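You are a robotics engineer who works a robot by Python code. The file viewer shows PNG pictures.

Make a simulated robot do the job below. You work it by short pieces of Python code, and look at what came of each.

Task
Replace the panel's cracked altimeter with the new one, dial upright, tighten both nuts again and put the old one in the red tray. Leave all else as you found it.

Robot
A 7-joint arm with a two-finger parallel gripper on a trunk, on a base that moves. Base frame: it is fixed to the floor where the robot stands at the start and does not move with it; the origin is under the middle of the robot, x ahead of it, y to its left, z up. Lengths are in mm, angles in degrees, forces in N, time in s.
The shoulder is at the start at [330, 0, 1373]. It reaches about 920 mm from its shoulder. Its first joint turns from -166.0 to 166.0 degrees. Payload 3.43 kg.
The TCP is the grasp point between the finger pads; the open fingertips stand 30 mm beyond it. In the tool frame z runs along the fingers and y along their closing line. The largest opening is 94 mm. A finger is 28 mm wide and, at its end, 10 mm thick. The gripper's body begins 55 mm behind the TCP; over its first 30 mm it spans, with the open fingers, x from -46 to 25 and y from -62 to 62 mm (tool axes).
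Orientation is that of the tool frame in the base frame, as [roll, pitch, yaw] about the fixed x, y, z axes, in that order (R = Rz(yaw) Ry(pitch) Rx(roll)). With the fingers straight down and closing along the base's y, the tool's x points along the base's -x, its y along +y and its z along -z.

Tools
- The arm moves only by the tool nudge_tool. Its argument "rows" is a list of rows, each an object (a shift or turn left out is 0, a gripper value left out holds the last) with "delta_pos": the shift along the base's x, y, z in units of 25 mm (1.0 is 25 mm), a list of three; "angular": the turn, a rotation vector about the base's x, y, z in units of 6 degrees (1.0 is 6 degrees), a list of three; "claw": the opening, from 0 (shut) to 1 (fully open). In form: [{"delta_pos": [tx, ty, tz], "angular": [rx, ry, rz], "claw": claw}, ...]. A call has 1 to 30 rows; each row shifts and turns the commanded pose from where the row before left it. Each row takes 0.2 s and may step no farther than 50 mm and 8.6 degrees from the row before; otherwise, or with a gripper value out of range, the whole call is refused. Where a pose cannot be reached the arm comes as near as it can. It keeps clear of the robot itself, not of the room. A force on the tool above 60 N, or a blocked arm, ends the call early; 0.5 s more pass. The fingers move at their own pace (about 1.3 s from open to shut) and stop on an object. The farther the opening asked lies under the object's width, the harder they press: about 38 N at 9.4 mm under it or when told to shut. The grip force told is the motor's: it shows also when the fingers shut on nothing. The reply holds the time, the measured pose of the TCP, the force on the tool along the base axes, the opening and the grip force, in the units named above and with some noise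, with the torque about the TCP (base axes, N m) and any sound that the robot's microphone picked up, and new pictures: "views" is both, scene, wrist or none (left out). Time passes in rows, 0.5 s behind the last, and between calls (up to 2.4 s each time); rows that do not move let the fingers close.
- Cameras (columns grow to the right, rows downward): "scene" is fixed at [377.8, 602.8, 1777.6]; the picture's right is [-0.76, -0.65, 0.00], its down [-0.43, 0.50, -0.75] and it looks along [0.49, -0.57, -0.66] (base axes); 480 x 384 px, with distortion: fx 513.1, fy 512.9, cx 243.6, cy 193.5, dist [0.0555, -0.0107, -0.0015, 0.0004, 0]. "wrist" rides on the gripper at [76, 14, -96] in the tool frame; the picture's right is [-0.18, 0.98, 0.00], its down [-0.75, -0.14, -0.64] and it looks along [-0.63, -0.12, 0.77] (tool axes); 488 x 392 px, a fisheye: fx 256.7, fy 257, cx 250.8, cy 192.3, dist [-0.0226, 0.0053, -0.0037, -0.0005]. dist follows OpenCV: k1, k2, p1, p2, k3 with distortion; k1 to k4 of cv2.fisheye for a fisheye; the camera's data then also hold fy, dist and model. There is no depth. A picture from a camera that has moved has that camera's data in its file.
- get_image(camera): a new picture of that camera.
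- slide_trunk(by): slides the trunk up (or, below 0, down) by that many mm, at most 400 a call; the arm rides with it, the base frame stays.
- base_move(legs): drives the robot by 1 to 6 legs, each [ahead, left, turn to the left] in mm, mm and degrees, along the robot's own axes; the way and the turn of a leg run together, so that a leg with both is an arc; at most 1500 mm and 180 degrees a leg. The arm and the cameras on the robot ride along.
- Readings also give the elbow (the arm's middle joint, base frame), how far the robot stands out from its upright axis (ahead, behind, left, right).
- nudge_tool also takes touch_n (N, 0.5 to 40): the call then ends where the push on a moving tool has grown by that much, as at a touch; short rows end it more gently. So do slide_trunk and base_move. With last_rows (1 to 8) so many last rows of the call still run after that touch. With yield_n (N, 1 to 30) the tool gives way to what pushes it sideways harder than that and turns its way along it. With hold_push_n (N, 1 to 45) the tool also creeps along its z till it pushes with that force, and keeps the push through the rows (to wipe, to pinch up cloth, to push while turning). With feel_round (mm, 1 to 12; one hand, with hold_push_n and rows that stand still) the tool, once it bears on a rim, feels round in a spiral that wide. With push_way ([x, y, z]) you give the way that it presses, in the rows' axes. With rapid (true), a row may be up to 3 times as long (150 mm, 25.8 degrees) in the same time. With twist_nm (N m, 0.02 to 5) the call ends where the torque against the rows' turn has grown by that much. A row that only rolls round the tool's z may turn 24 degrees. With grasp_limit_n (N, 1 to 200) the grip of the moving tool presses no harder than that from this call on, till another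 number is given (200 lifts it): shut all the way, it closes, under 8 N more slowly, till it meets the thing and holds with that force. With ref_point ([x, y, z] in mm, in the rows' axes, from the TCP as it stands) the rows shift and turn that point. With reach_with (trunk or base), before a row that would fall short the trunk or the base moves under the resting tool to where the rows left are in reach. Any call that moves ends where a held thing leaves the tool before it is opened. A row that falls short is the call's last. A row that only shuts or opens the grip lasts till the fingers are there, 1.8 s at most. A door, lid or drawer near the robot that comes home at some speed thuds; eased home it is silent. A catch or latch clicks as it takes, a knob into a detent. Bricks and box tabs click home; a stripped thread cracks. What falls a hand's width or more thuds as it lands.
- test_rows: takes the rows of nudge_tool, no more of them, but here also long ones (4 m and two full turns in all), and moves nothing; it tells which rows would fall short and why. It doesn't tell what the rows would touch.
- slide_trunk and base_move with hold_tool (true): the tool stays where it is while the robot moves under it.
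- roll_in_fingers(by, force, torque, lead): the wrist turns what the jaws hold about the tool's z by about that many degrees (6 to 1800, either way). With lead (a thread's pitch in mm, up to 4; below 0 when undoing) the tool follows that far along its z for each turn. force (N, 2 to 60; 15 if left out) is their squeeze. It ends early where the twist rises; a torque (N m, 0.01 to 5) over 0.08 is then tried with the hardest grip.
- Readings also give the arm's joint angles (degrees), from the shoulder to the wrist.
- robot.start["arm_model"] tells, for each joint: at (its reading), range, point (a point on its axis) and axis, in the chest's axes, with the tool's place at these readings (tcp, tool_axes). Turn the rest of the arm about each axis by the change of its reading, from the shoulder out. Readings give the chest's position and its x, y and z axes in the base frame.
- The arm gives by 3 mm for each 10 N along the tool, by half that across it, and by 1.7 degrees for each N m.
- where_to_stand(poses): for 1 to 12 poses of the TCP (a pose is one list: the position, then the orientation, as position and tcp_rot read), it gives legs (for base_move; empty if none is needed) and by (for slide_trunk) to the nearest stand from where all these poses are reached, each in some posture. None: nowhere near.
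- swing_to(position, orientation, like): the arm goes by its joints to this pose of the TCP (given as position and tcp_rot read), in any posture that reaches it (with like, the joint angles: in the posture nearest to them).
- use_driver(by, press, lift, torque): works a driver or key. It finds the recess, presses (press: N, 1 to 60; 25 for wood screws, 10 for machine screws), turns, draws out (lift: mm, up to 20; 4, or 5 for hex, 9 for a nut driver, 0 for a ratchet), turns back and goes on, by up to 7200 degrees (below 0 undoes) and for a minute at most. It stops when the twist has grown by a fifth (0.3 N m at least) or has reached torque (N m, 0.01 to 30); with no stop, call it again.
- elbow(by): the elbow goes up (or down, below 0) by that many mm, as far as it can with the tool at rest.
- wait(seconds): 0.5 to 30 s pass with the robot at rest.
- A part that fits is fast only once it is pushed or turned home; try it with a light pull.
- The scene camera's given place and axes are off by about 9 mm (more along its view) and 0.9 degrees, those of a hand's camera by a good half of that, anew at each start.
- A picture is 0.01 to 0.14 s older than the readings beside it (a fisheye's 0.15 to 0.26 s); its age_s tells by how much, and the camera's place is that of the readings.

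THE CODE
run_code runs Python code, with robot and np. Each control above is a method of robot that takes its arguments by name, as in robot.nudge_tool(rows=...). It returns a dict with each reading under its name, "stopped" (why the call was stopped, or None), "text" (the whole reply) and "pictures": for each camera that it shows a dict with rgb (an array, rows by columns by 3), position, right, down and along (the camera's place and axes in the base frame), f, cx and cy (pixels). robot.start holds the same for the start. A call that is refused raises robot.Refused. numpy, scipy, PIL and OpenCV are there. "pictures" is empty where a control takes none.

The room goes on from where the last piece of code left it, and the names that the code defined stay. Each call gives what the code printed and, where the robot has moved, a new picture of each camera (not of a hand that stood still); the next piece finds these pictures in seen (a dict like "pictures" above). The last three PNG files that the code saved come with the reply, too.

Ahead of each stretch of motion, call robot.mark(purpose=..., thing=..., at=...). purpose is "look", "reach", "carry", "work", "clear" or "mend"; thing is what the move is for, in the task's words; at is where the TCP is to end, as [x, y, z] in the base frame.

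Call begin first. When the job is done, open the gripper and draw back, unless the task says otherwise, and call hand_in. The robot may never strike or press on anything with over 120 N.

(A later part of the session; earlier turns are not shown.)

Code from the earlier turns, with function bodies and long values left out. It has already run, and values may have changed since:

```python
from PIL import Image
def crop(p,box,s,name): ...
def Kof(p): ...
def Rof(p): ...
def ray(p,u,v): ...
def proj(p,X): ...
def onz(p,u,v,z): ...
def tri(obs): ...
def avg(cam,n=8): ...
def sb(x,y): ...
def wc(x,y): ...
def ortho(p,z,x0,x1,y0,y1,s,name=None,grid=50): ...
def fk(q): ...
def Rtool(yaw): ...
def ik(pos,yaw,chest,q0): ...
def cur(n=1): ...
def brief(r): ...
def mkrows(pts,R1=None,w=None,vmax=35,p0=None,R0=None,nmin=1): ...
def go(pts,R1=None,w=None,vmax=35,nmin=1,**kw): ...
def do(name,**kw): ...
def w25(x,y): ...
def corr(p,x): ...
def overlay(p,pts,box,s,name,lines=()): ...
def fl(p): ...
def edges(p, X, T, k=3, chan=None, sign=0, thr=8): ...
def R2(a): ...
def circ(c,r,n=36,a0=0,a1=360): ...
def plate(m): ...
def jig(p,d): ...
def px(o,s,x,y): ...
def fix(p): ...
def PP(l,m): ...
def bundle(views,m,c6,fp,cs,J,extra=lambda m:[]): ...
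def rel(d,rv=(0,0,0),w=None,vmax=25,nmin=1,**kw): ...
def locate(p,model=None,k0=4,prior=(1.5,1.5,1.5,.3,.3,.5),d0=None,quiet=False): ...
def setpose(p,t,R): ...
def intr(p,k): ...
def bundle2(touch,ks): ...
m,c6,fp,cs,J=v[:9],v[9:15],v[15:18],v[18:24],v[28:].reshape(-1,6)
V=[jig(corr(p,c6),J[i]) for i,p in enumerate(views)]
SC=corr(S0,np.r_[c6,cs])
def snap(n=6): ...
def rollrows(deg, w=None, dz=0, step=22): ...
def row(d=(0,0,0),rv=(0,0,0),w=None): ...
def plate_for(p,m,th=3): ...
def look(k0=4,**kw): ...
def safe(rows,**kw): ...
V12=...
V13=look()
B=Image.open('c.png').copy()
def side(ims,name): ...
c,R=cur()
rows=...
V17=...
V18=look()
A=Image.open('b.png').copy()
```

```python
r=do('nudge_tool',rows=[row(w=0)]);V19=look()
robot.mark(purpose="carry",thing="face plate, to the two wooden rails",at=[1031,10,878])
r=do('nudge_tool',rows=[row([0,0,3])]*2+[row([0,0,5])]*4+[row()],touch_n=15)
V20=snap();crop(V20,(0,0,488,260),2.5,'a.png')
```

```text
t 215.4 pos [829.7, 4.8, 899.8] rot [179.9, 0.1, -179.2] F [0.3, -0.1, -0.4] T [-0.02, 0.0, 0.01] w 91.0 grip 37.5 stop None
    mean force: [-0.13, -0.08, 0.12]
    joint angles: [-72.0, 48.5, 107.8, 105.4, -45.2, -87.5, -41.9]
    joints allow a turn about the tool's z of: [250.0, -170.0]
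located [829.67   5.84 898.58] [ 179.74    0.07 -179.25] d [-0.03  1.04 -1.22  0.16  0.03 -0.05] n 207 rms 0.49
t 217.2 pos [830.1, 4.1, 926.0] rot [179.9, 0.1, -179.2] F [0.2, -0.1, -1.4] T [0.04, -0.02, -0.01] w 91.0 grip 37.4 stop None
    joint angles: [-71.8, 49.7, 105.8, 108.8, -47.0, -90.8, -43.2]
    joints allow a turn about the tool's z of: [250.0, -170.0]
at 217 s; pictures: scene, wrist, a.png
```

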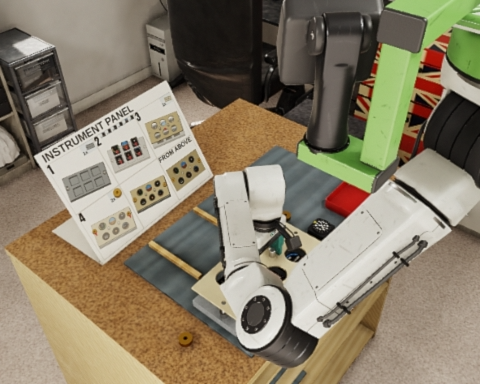

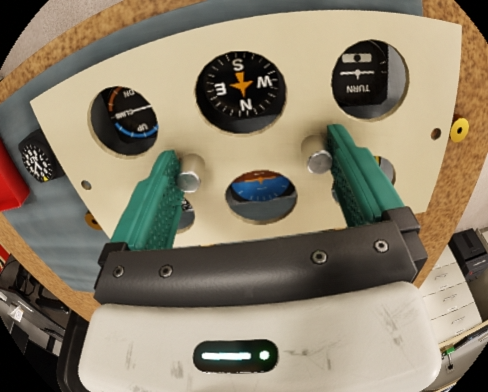

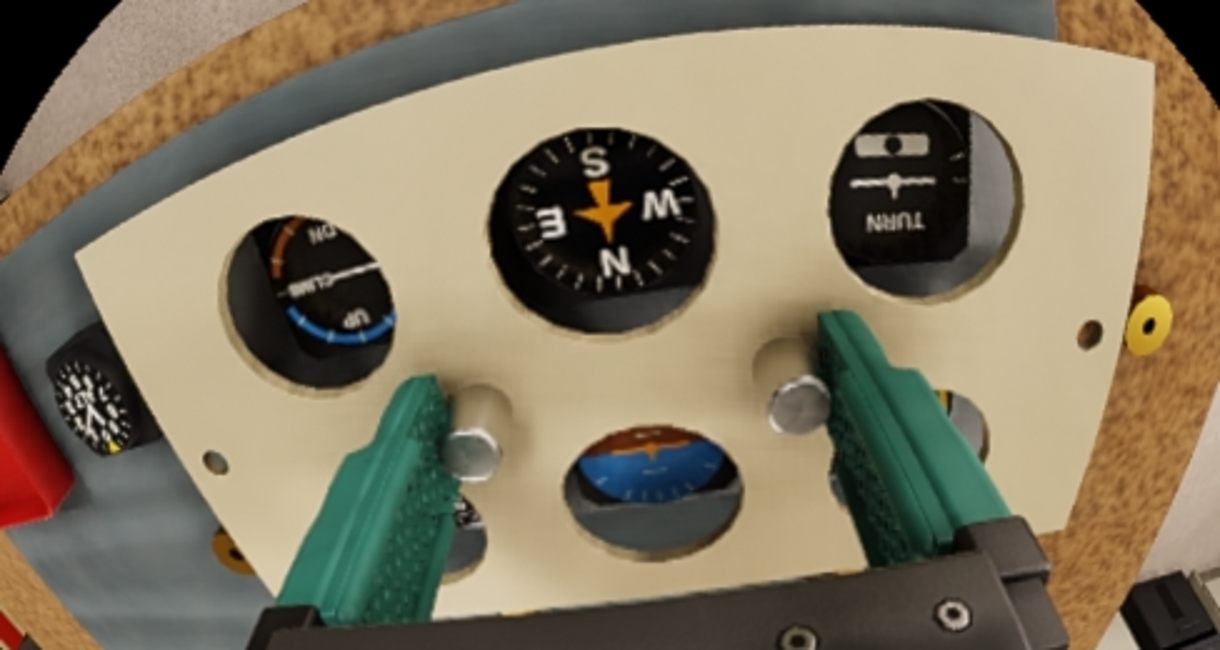

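```python
c,R=cur()
rows=mkrows([c+[0,0,10],[1030,9,936],[1030,9,892]],Rtool(180.9),vmax=28)
if safe(rows):
    r=do('nudge_tool',rows=[row([0,0,-4])]*2+[row([0,0,-2.5])]*10,touch_n=3.5)
    V21=snap();crop(V21,(0,0,488,260),2.5,'a.png')
```

```text
test: every row is in reach
t 220.0 pos [1030.3, 9.8, 891.8] rot [179.9, 0.2, -179.2] F [-0.4, 0.0, -2.6] T [-0.02, 0.02, -0.04] w 91.0 grip 37.2 stop None
    joint angles: [-38.8, 53.1, 81.5, 60.5, -53.4, -78.8, -23.2]
    joints allow a turn about the tool's z of: [200.0, -160.0]
    elbow [749.1, 159.7, 1182.6]
t 221.9 pos [1031.1, 10.7, 878.5] rot [179.9, 0.1, -179.2] F [1.1, -0.6, -1.7] T [-0.05, 0.02, 0.03] w 91.0 grip 37.3 stop stopped in row 7: the force on the tool changed by as much as was asked; the commanded pose now lies on the row's line, as far along as the tool got
    joint angles: [-37.9, 52.1, 81.1, 57.9, -52.8, -77.1, -22.0]
    joints allow a turn about the tool's z of: [200.0, -160.0]
    stopped in row 7: the force on the tool changed by as much as was asked; the commanded pose now lies on the row's line, as far along as the tool got
at 222 s; pictures: scene, wrist, a.png
```

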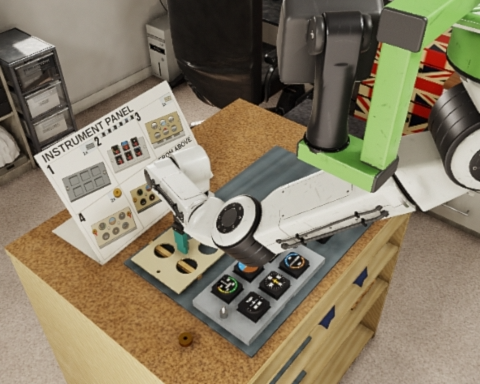

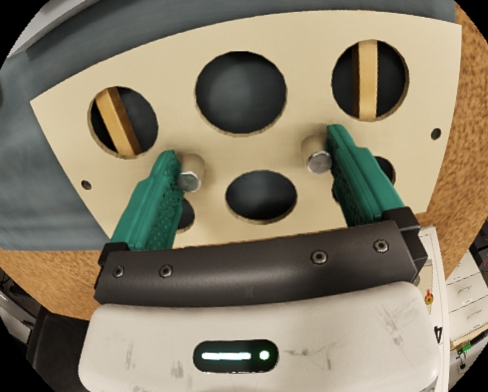

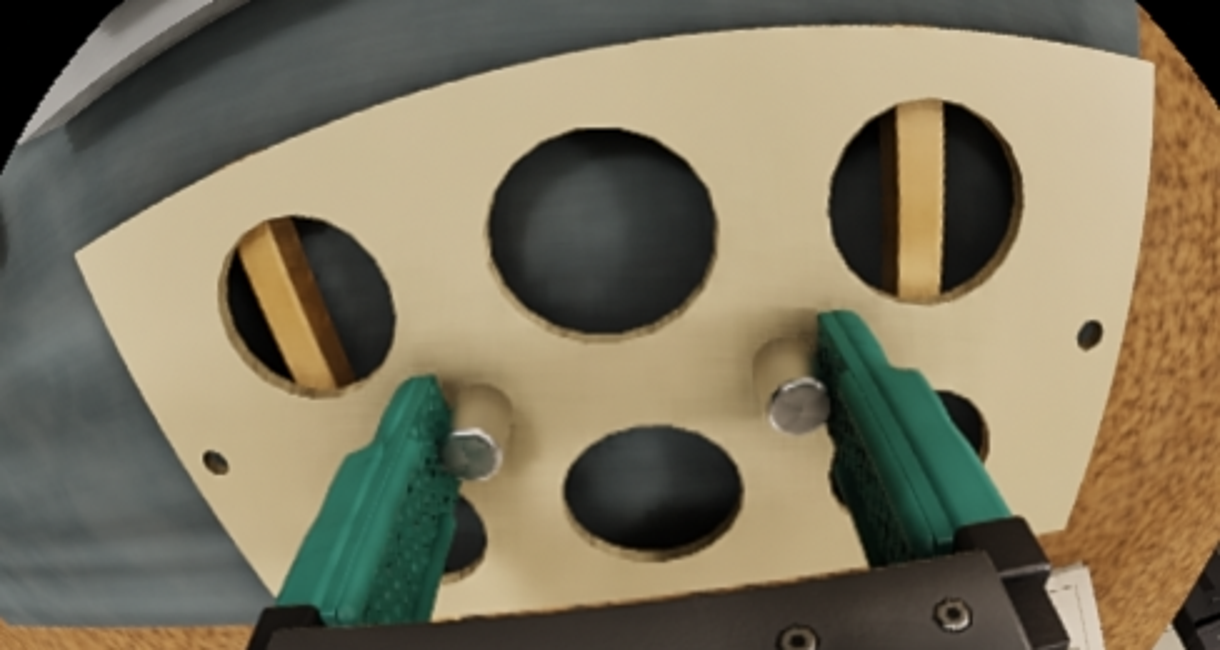

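```python
robot.mark(purpose="clear",thing="face plate",at=[1031,10,910])
r=do('nudge_tool',rows=[row(w=94)]);PLATE_PLACE=cur()[0].copy()
V22=snap()
if r['gripper_width']>93:
    ALT=PP([38.1,-76.3,0],m);print(ALT)
    robot.mark(purpose="reach",thing="cracked altimeter",at=[869,-70,884])
    c,R=cur()
    rows=[row([0,0,3]),row([0,0,7]),row([0,0,12])]+mkrows([[c[0],c[1],938],[869,-70.5,938],[869,-70.5,920]],Rtool(180.9),p0=c+[0,0,22])+[row()]
    for x in rows[6:]:x['claw']=72/94
    if safe(rows):
        W23=snap();crop(W23,(0,0,488,260),2.5,'a.png')
        V23=jig(corr(W23,c6),np.array([0.5,1,0,0,0,0]));ortho(V23,864,750,920,-160,60,5.5,'b.png',10)
```

```text
t 222.7 pos [1028.8, 10.2, 876.1] rot [179.9, 0.1, -179.2] F [-0.2, -0.1, 0.2] T [0.02, -0.01, 0.0] w 93.8 grip 0.1 stop None
    mean force: [0.4, 0.17, -0.21]
    joint angles: [-38.0, 52.0, 81.1, 58.1, -52.8, -77.1, -22.0]
    joints allow a turn about the tool's z of: [200.0, -160.0]
[869.3  -69.58 867.13]
test: every row is in reach
t 225.5 pos [870.3, -70.2, 921.4] rot [-179.9, 0.0, -179.2] F [0.2, 0.8, 0.0] T [0.0, -0.01, 0.02] w 72.2 grip 0.0 stop None
    joint angles: [-55.1, 45.8, 96.7, 100.2, -45.5, -92.3, -47.5]
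    joints allow a turn about the tool's z of: [240.0, -160.0]
    elbow [674.3, 195.3, 1138.6]
at 226 s; pictures: scene, wrist, a.png, b.png
```

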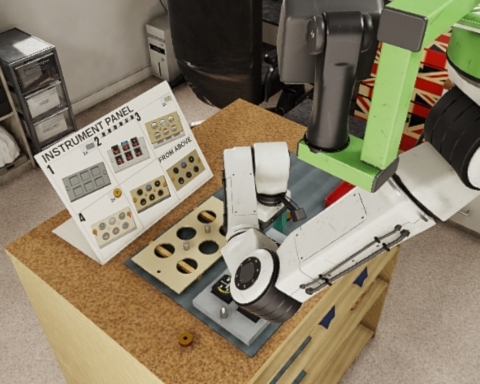

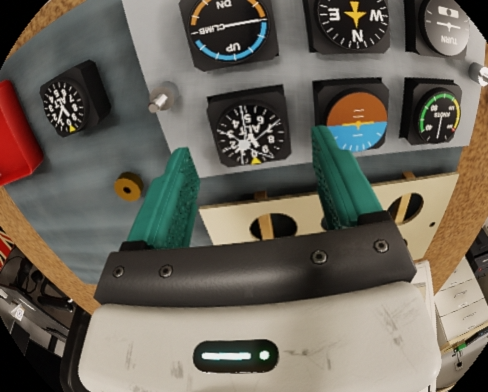

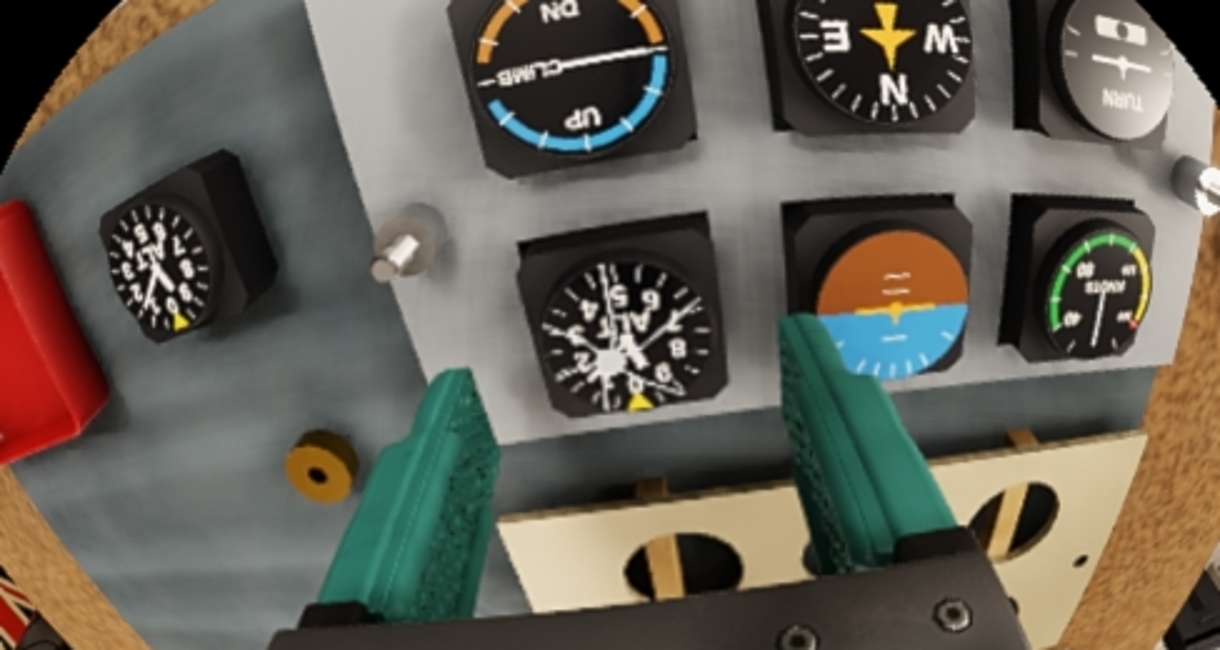

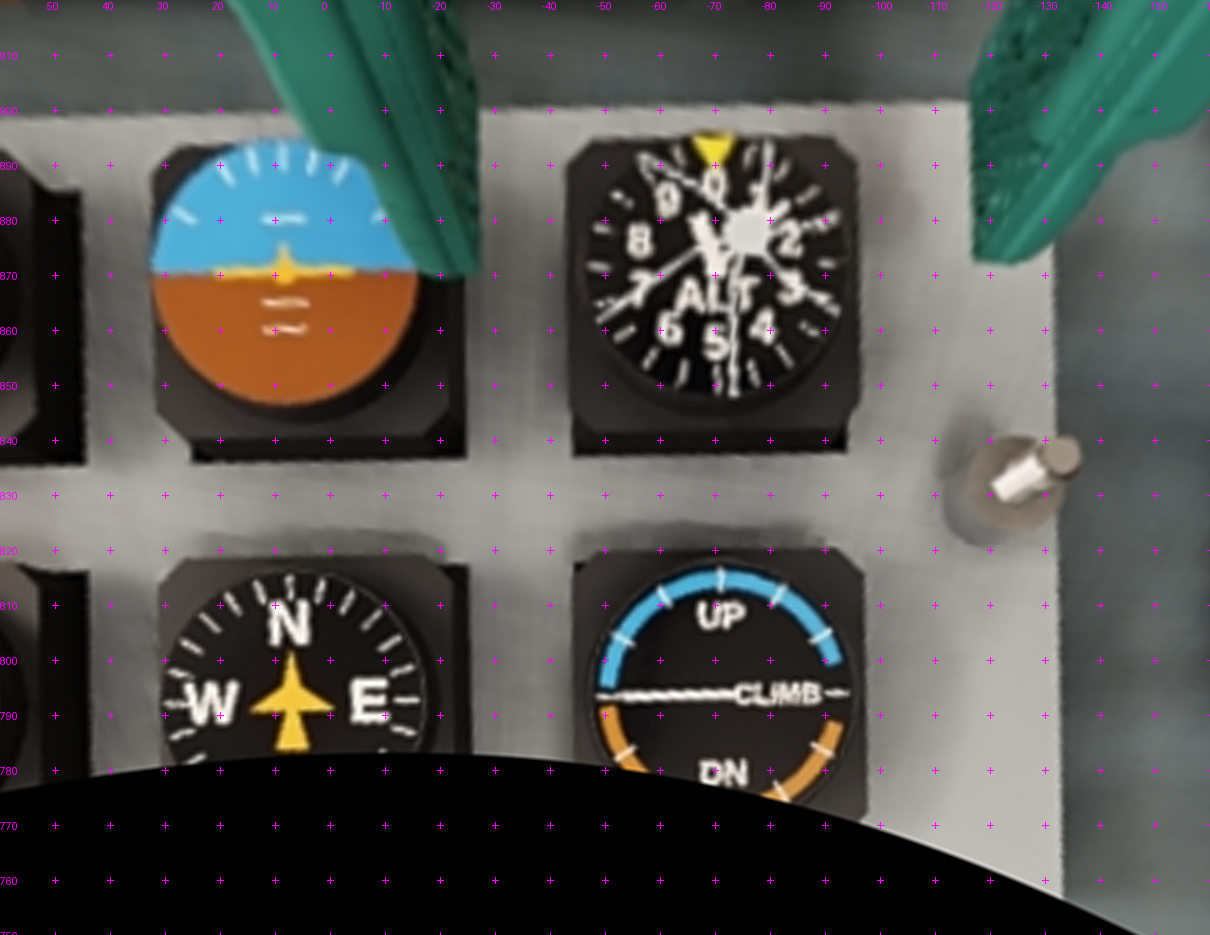

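```python
r=do('nudge_tool',rows=[row([-0.25,-0.1,-5],w=66)]*4+[row([0,0,-4.6])]*4+[row()],touch_n=4)
W24=snap();V24=jig(corr(W24,c6),np.array([0.5,1,0,0,0,0]));overlay(V24,[],(0,0,488,260),2.5,'a.png',fl(V24));ortho(V24,862.5,790,920,-140,40,6.5,'b.png',10);
```

```text
t 227.5 pos [869.4, -69.8, 882.6] rot [-179.9, 0.0, -179.2] F [0.4, 0.0, -0.1] T [-0.01, 0.04, 0.0] w 66.0 grip 0.0 stop None
    joint angles: [-55.5, 43.4, 98.9, 95.5, -42.9, -88.0, -45.4]
    joints allow a turn about the tool's z of: [240.0, -160.0]
at 228 s; pictures: scene, wrist, a.png, b.png
```

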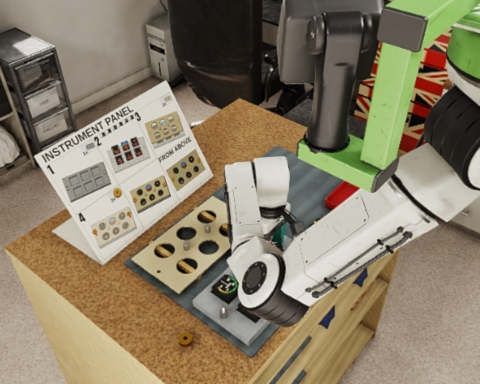

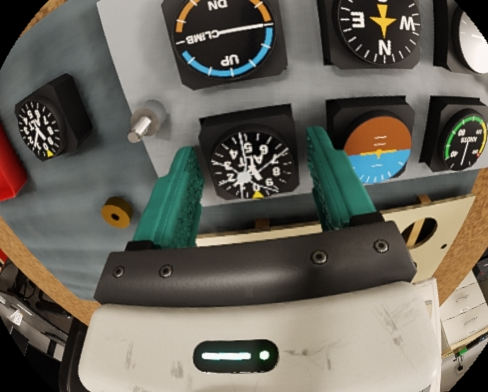

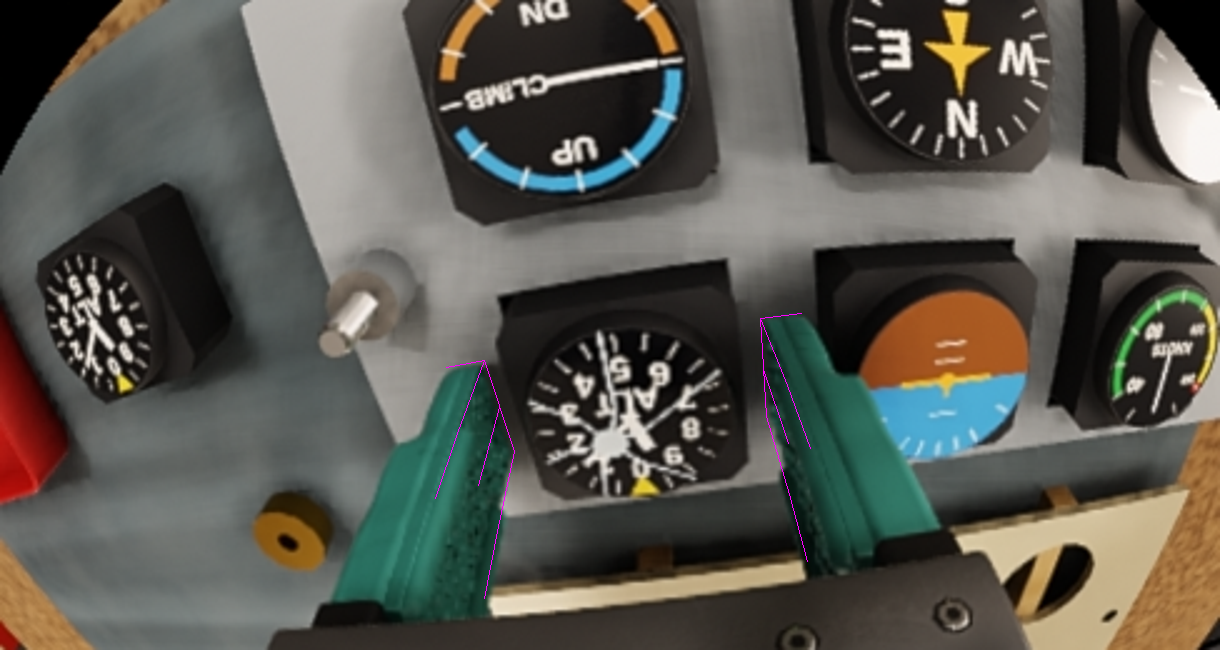

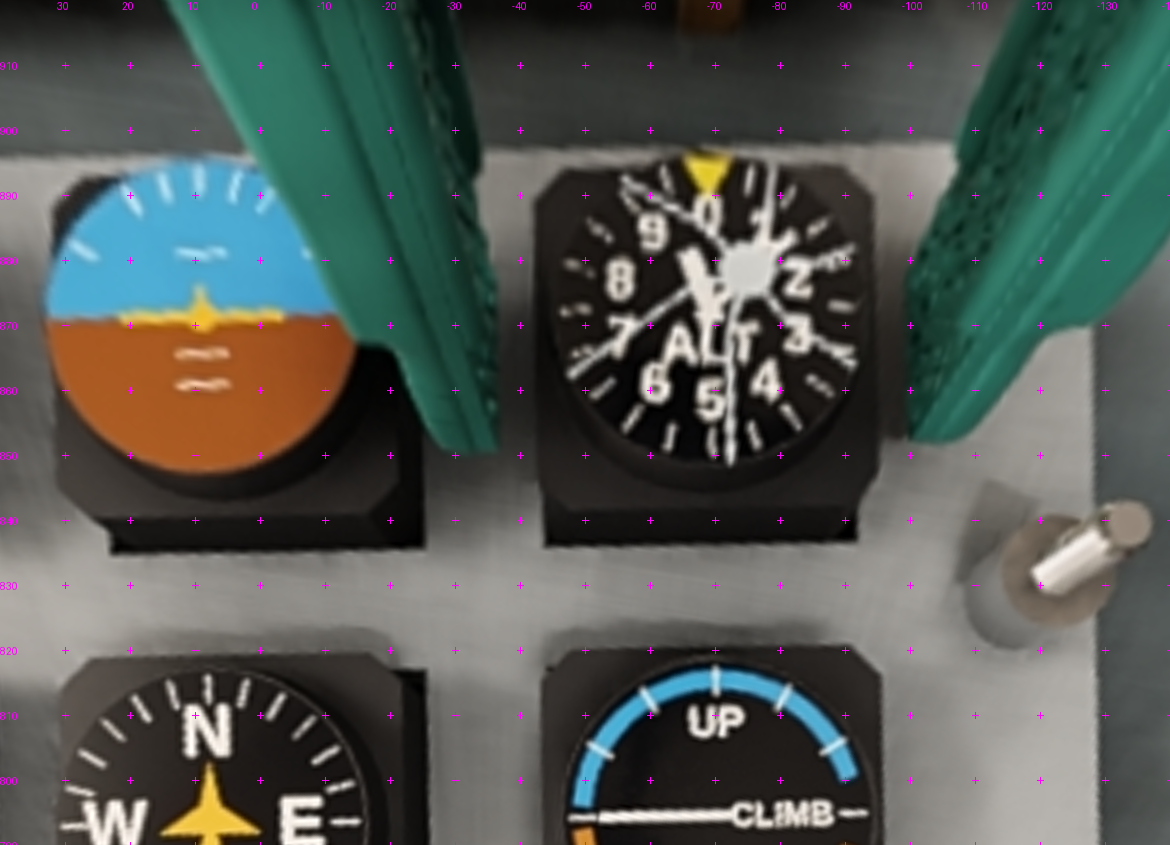

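```python
r=do('nudge_tool',rows=[row(w=0)]);W25=snap();ALT_GRASP=cur()
robot.mark(purpose="carry",thing="cracked altimeter, to the red tray",at=[812,-372,885])
r=do('nudge_tool',rows=[row([0,0,3])]*2+[row([0,0,5])]*5,touch_n=15)
W26=snap();crop(W26,(0,0,488,260),2.5,'a.png')
S2=corr(avg('scene',4),np.r_[c6,cs])
print('tray rim',tri([(V[1],*w25(671,378)),(V[2],*w25(303,394)),(V[0],*wc(408,450))]),tri([(V[1],*w25(470,410)),(V[2],*w25(153,434)),(V[0],*wc(140,484))]))
print('tray floor',tri([(V[1],*w25(481,385)),(V[2],*w25(183,402)),(V[0],*wc(152,445))]))
ortho(V[1],862,720,900,-460,-160,3.5,'b.png',20);ortho(V[2],862,720,900,-460,-160,3.5,'c.png',20);
```

```text
t 228.9 pos [869.2, -70.1, 882.8] rot [-179.9, 0.0, -179.2] F [0.5, 0.0, -0.4] T [0.03, 0.01, 0.0] w 53.4 grip 37.9 stop None
    mean force: [-0.12, -0.07, 0.15]
    joint angles: [-55.5, 43.3, 98.8, 95.5, -42.9, -88.0, -45.4]
    joints allow a turn about the tool's z of: [240.0, -160.0]
t 230.7 pos [868.7, -71.8, 914.1] rot [-179.9, 0.0, -179.2] F [-0.7, 0.9, -0.8] T [0.02, -0.03, 0.01] w 53.4 grip 37.6 stop None
    joint angles: [-55.2, 45.3, 97.4, 99.5, -45.0, -91.5, -47.4]
    joints allow a turn about the tool's z of: [240.0, -160.0]
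tray rim (array([ 862.37, -304.88,  859.89]), [1.5, 1.0, 2.3]) (array([ 867.71, -432.39,  853.6 ]), [0.5, 1.4, 1.5])
tray floor (array([ 869.04, -429.83,  822.75]), [2.1, 4.0, 4.1])
at 231 s; pictures: scene, wrist, a.png, b.png, c.png
```

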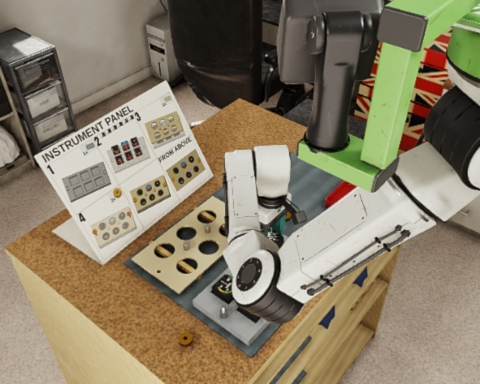

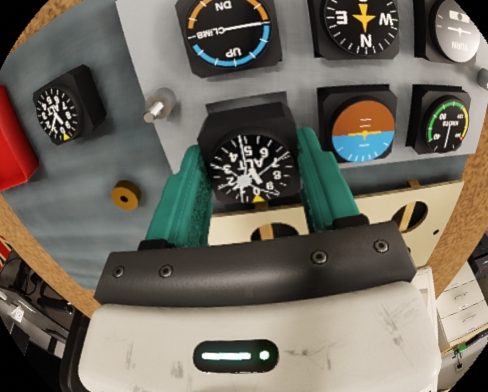

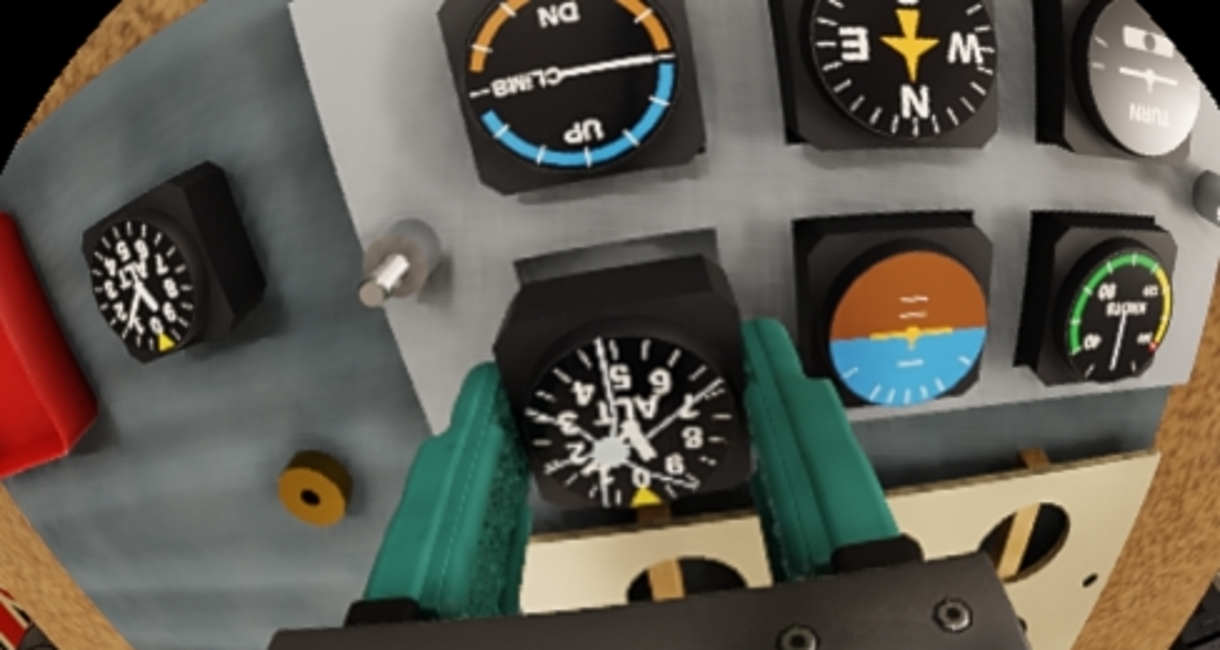

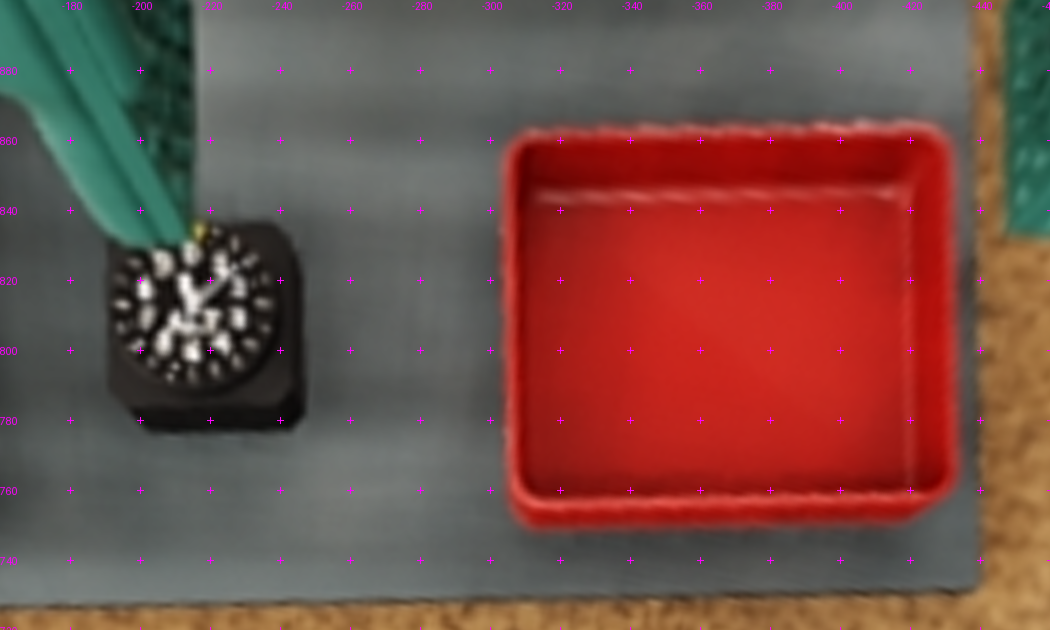

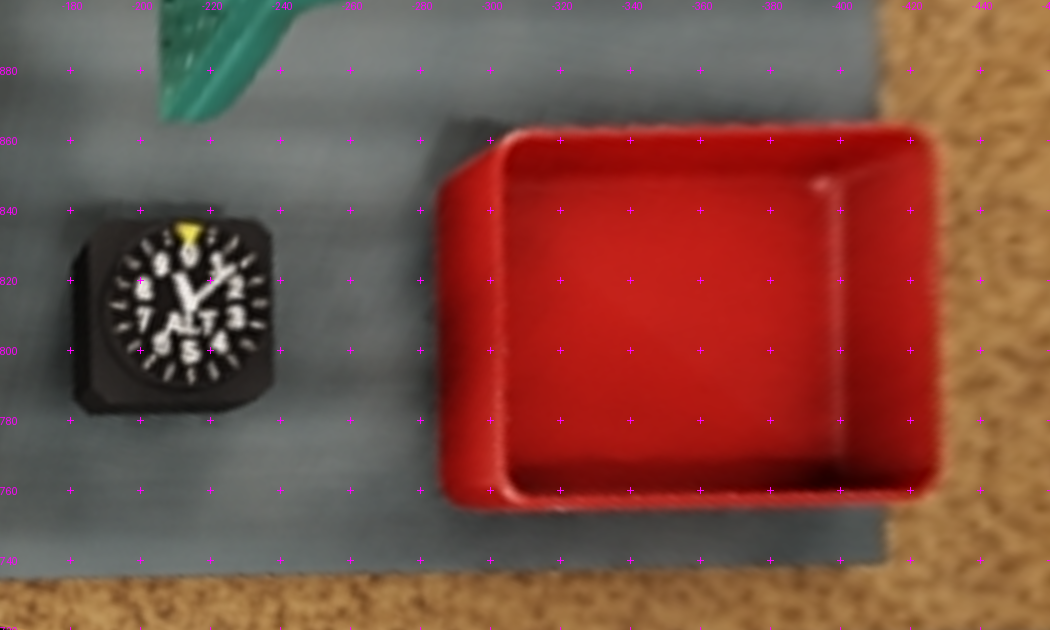

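```python
c,R=cur()
rows=mkrows([[c[0],c[1],950],[809,-367,950],[809,-367,895]],Rtool(180.9),vmax=35)
if safe(rows):
    W27=snap()
    r=do('nudge_tool',rows=[row([0,0,-4])]*2+[row([0,0,-2.5])]*10,touch_n=3.5)
    W28=snap();crop(W28,(0,0,488,260),2.5,'a.png')
```

```text
test: every row is in reach
t 234.2 pos [810.7, -366.3, 894.1] rot [-179.9, 0.0, -179.2] F [0.2, 0.2, -1.0] T [-0.05, -0.01, 0.01] w 53.4 grip 38.0 stop None
    joint angles: [1.7, 41.1, 74.3, 76.8, -39.4, -90.0, -71.9]
    joints allow a turn about the tool's z of: [260.0, -120.0]
    elbow [743.5, -40.6, 1130.9]
t 236.2 pos [809.3, -365.0, 878.8] rot [-179.9, 0.0, -179.2] F [0.1, 0.1, -0.8] T [0.0, 0.0, -0.01] w 53.4 grip 37.5 stop stopped in row 8: the force on the tool changed by as much as was asked; the commanded pose now lies on the row's line, as far along as the tool got
    joint angles: [2.2, 40.2, 74.2, 74.6, -38.5, -88.1, -70.9]
    joints allow a turn about the tool's z of: [260.0, -120.0]
    stopped in row 8: the force on the tool changed by as much as was asked; the commanded pose now lies on the row's line, as far along as the tool got
at 236 s; pictures: scene, wrist, a.png
```

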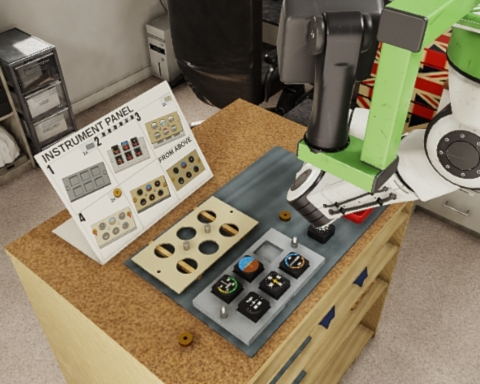

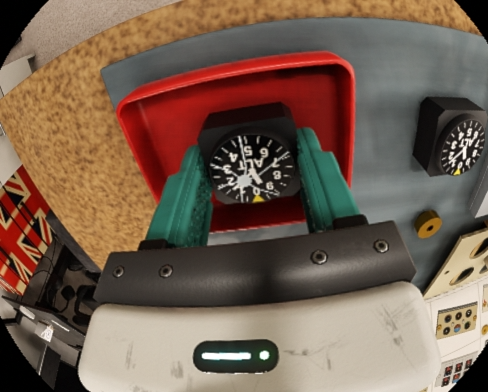

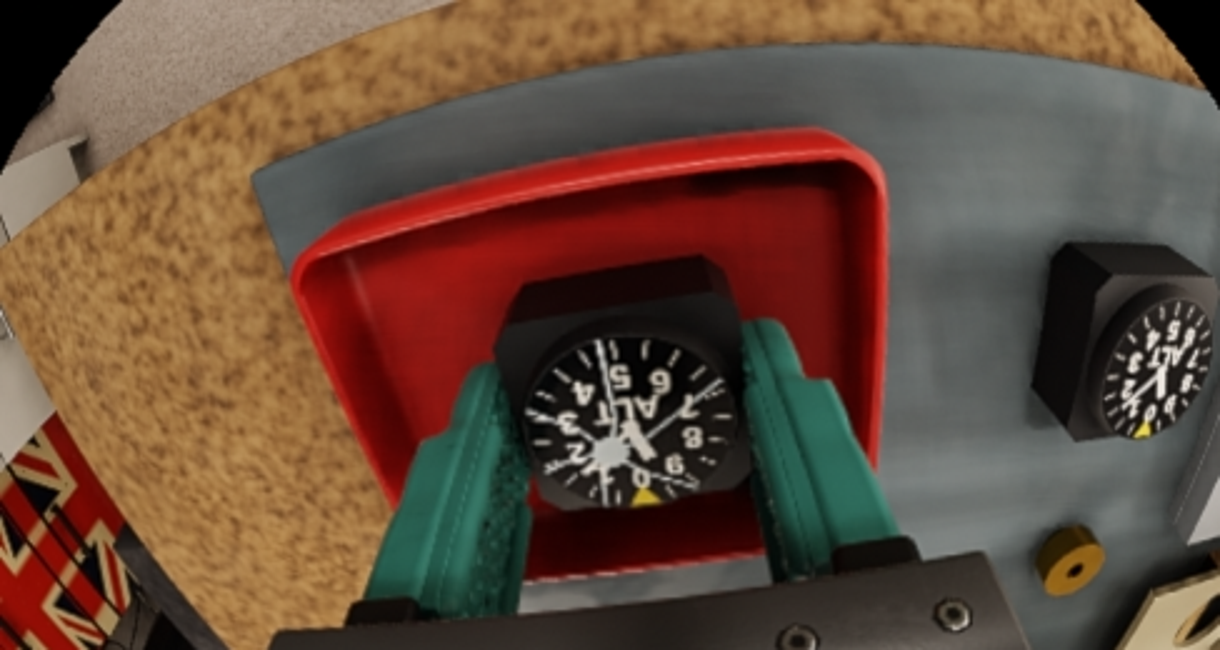

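```python
robot.mark(purpose="clear",thing="cracked altimeter",at=[809,-366,925])
r=do('nudge_tool',rows=[row(w=68)])
robot.mark(purpose="reach",thing="new altimeter",at=[813,-214,876])
c,R=cur()
rows=[row([0,0,5]),row([0,0,12])]+mkrows([[c[0],c[1],928],[813,-214,928],[813,-214,908]],Rtool(180.9),p0=c+[0,0,17])+[row()]
if safe(rows):
    W29=snap();V29=corr(W29,c6);crop(W29,(0,0,488,260),2.5,'a.png');ortho(V29,854,770,860,-260,-170,10,'b.png',10);print(W29['cam_tcp'])
```

```text
t 236.9 pos [809.6, -365.1, 878.4] rot [-179.9, 0.0, -179.2] F [0.0, -0.4, -0.2] T [0.0, 0.0, -0.01] w 67.9 grip 0.0 stop None
    mean force: [-0.24, -0.02, -0.2]
    joint angles: [2.2, 40.2, 74.1, 74.5, -38.5, -88.0, -70.9]
    joints allow a turn about the tool's z of: [260.0, -120.0]
test: every row is in reach
t 239.3 pos [813.1, -215.5, 906.9] rot [179.6, 0.1, -178.7] F [0.2, 0.2, 0.9] T [0.02, 0.0, 0.02] w 67.9 grip 0.0 stop None
    joint angles: [-33.6, 37.8, 91.7, 98.9, -37.8, -96.3, -64.3]
    joints allow a turn about the tool's z of: [270.0, -140.0]
    elbow [697.9, 96.1, 1107.2]
[ 812.85 -214.97  908.19]
at 239 s; pictures: scene, wrist, a.png, b.png
```

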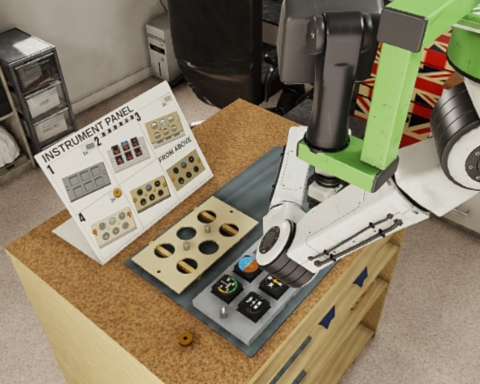

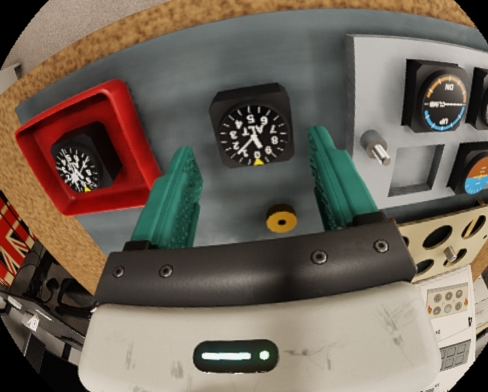

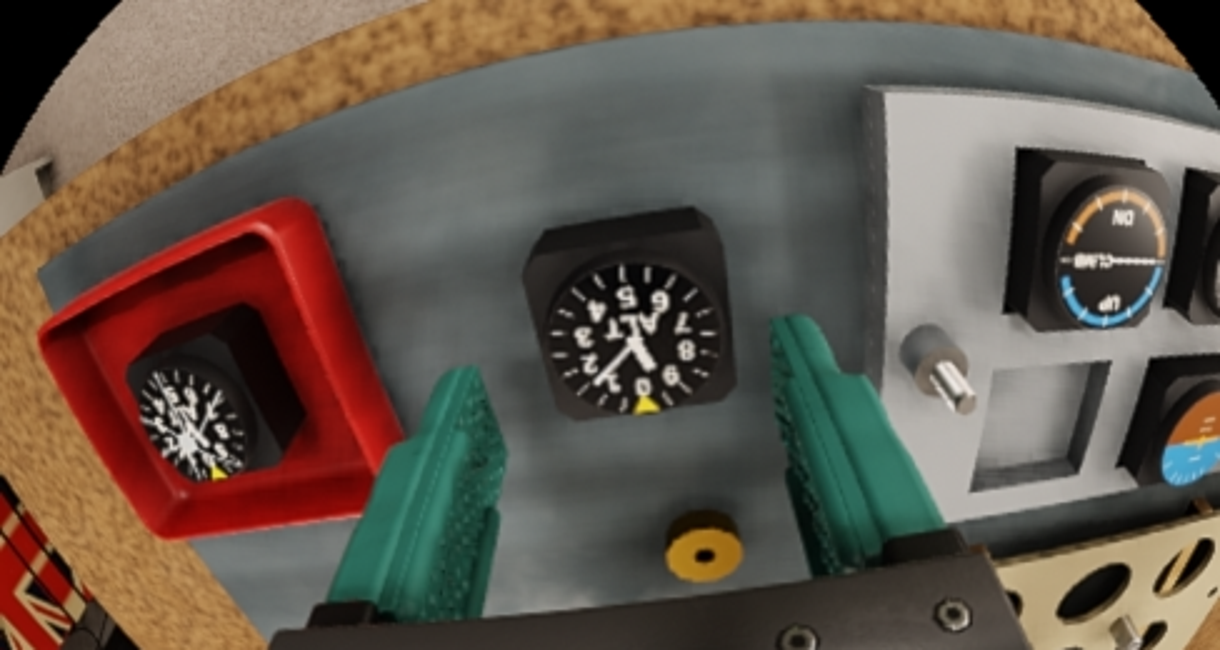

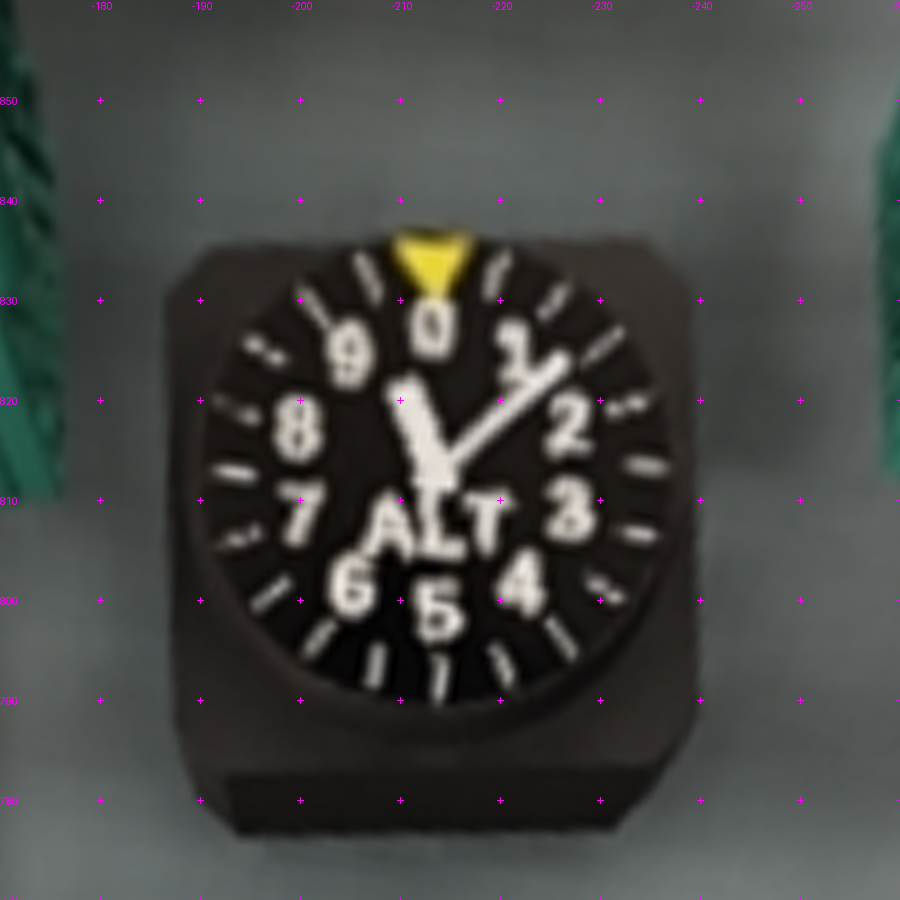

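```python
c,R=cur()
r=safe(mkrows([c+[-1.9,2.2,-32]],Rtool(181.1),vmax=12)+[row()])
W30=snap();V30=corr(W30,c6);overlay(V30,[],(0,0,488,260),2.5,'a.png',fl(V30));ortho(V30,854,770,860,-260,-170,10,'b.png',10);
```

```text
test: every row is in reach
t 240.5 pos [811.0, -214.4, 874.9] rot [-179.7, -0.2, -179.2] F [0.2, 0.6, 0.5] T [-0.02, -0.02, -0.01] w 67.9 grip 0.0 stop None
    joint angles: [-35.4, 35.9, 94.2, 95.6, -36.0, -91.9, -61.8]
    joints allow a turn about the tool's z of: [270.0, -140.0]
    elbow [689.1, 95.8, 1099.2]
at 241 s; pictures: scene, wrist, a.png, b.png
```

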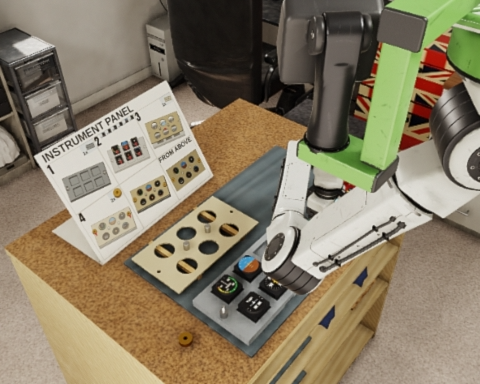

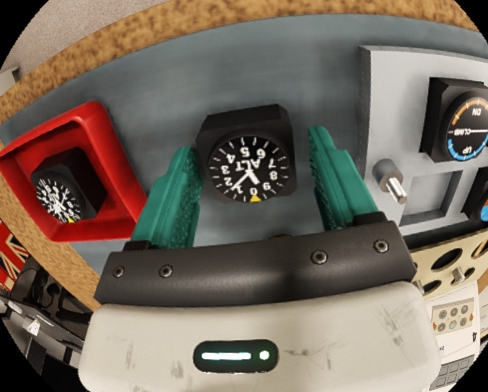

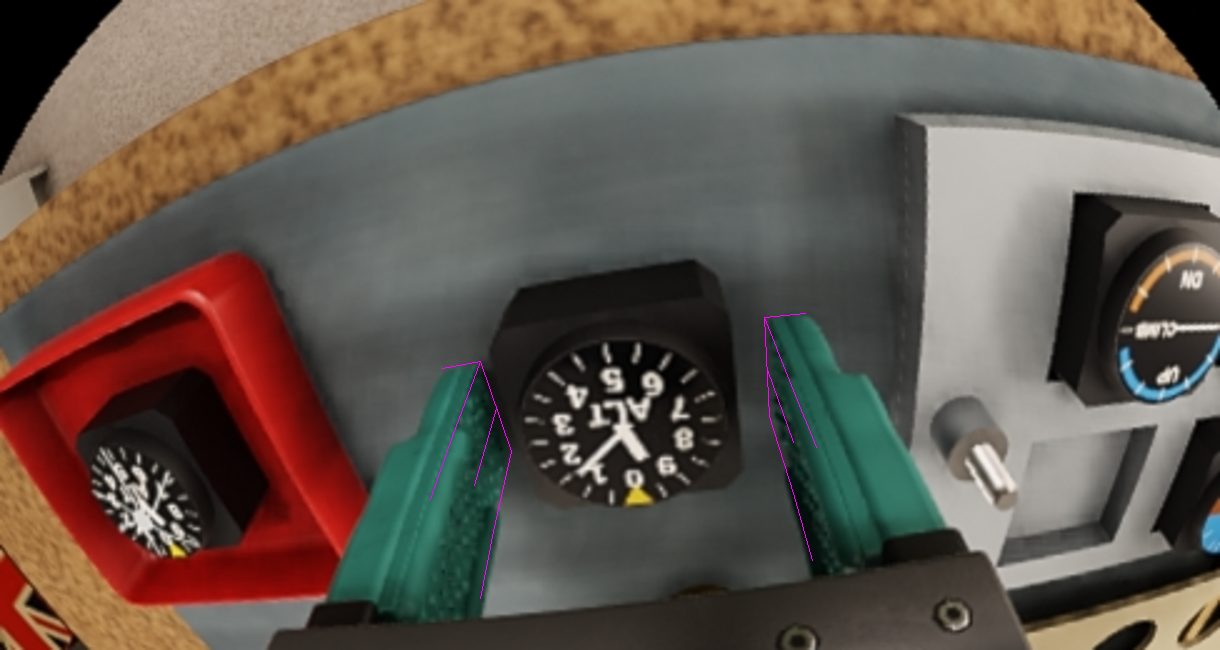

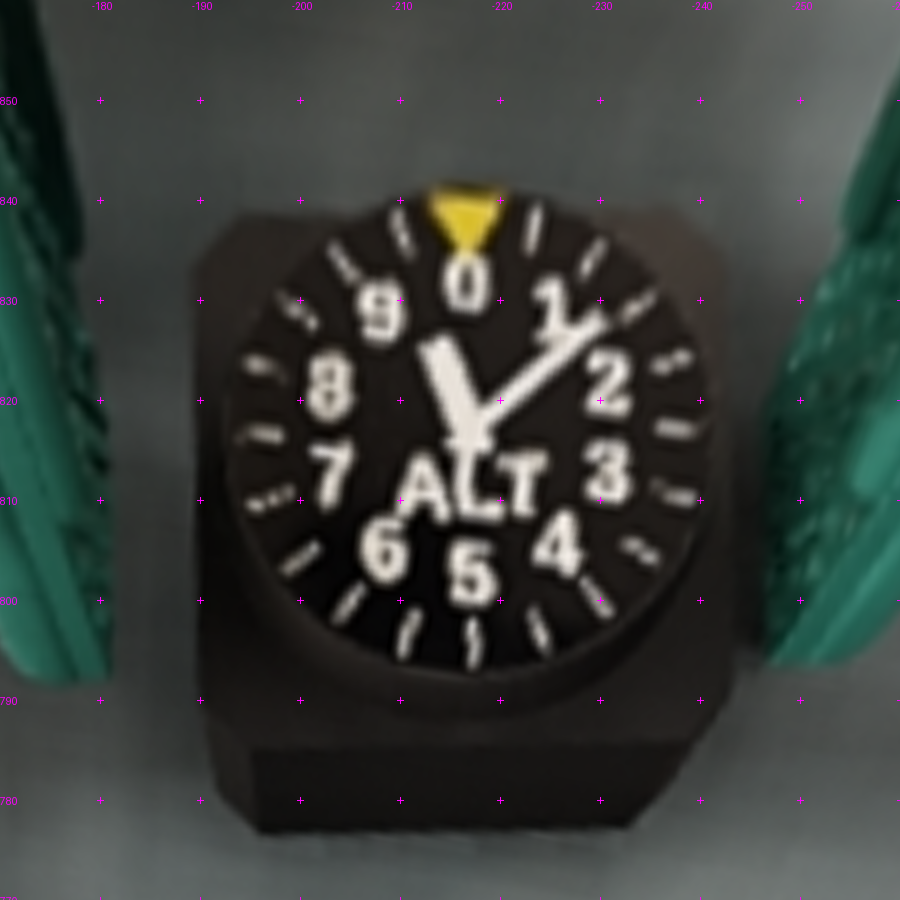

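```python
r=do('nudge_tool',rows=[row([1,-1.2,0],w=60),row(w=0)])
robot.mark(purpose="carry",thing="new altimeter, into the panel's empty pocket",at=[869,-70,883])
c,R=cur()
rows=[row([0,0,4]),row([0,0,10])]+mkrows([[c[0],c[1],948],[869.2,-70.3,948],[869.2,-70.3,903]],ALT_GRASP[1],p0=c+[0,0,14],vmax=28)+[row()]
if 52<r['gripper_width']<55 and safe(rows):
    W31=snap();crop(W31,(0,0,488,260),2.5,'a.png');crop(W25,(0,0,488,260),2.5,'b.png');print(W31['cam_tcp'],W25['cam_tcp'])
```

```text
t 242.5 pos [811.0, -214.3, 876.5] rot [-179.7, -0.2, -179.2] F [-0.7, -0.3, 4.7] T [0.05, 0.01, 0.0] w 53.2 grip 38.0 stop None
    joint angles: [-35.1, 35.9, 93.8, 95.4, -36.0, -91.9, -61.7]
    joints allow a turn about the tool's z of: [270.0, -140.0]
test: every row is in reach
t 245.7 pos [869.1, -69.8, 900.8] rot [-179.9, 0.1, -179.1] F [-0.1, -0.2, -0.6] T [0.01, -0.01, 0.0] w 53.2 grip 38.3 stop None
    joint angles: [-55.8, 43.9, 97.4, 98.1, -43.4, -90.6, -45.8]
    joints allow a turn about the tool's z of: [240.0, -160.0]
    elbow [664.2, 190.9, 1131.2]
[870.95 -70.56 902.56] [868.97 -71.03 883.29]
at 246 s; pictures: scene, wrist, a.png, b.png
```

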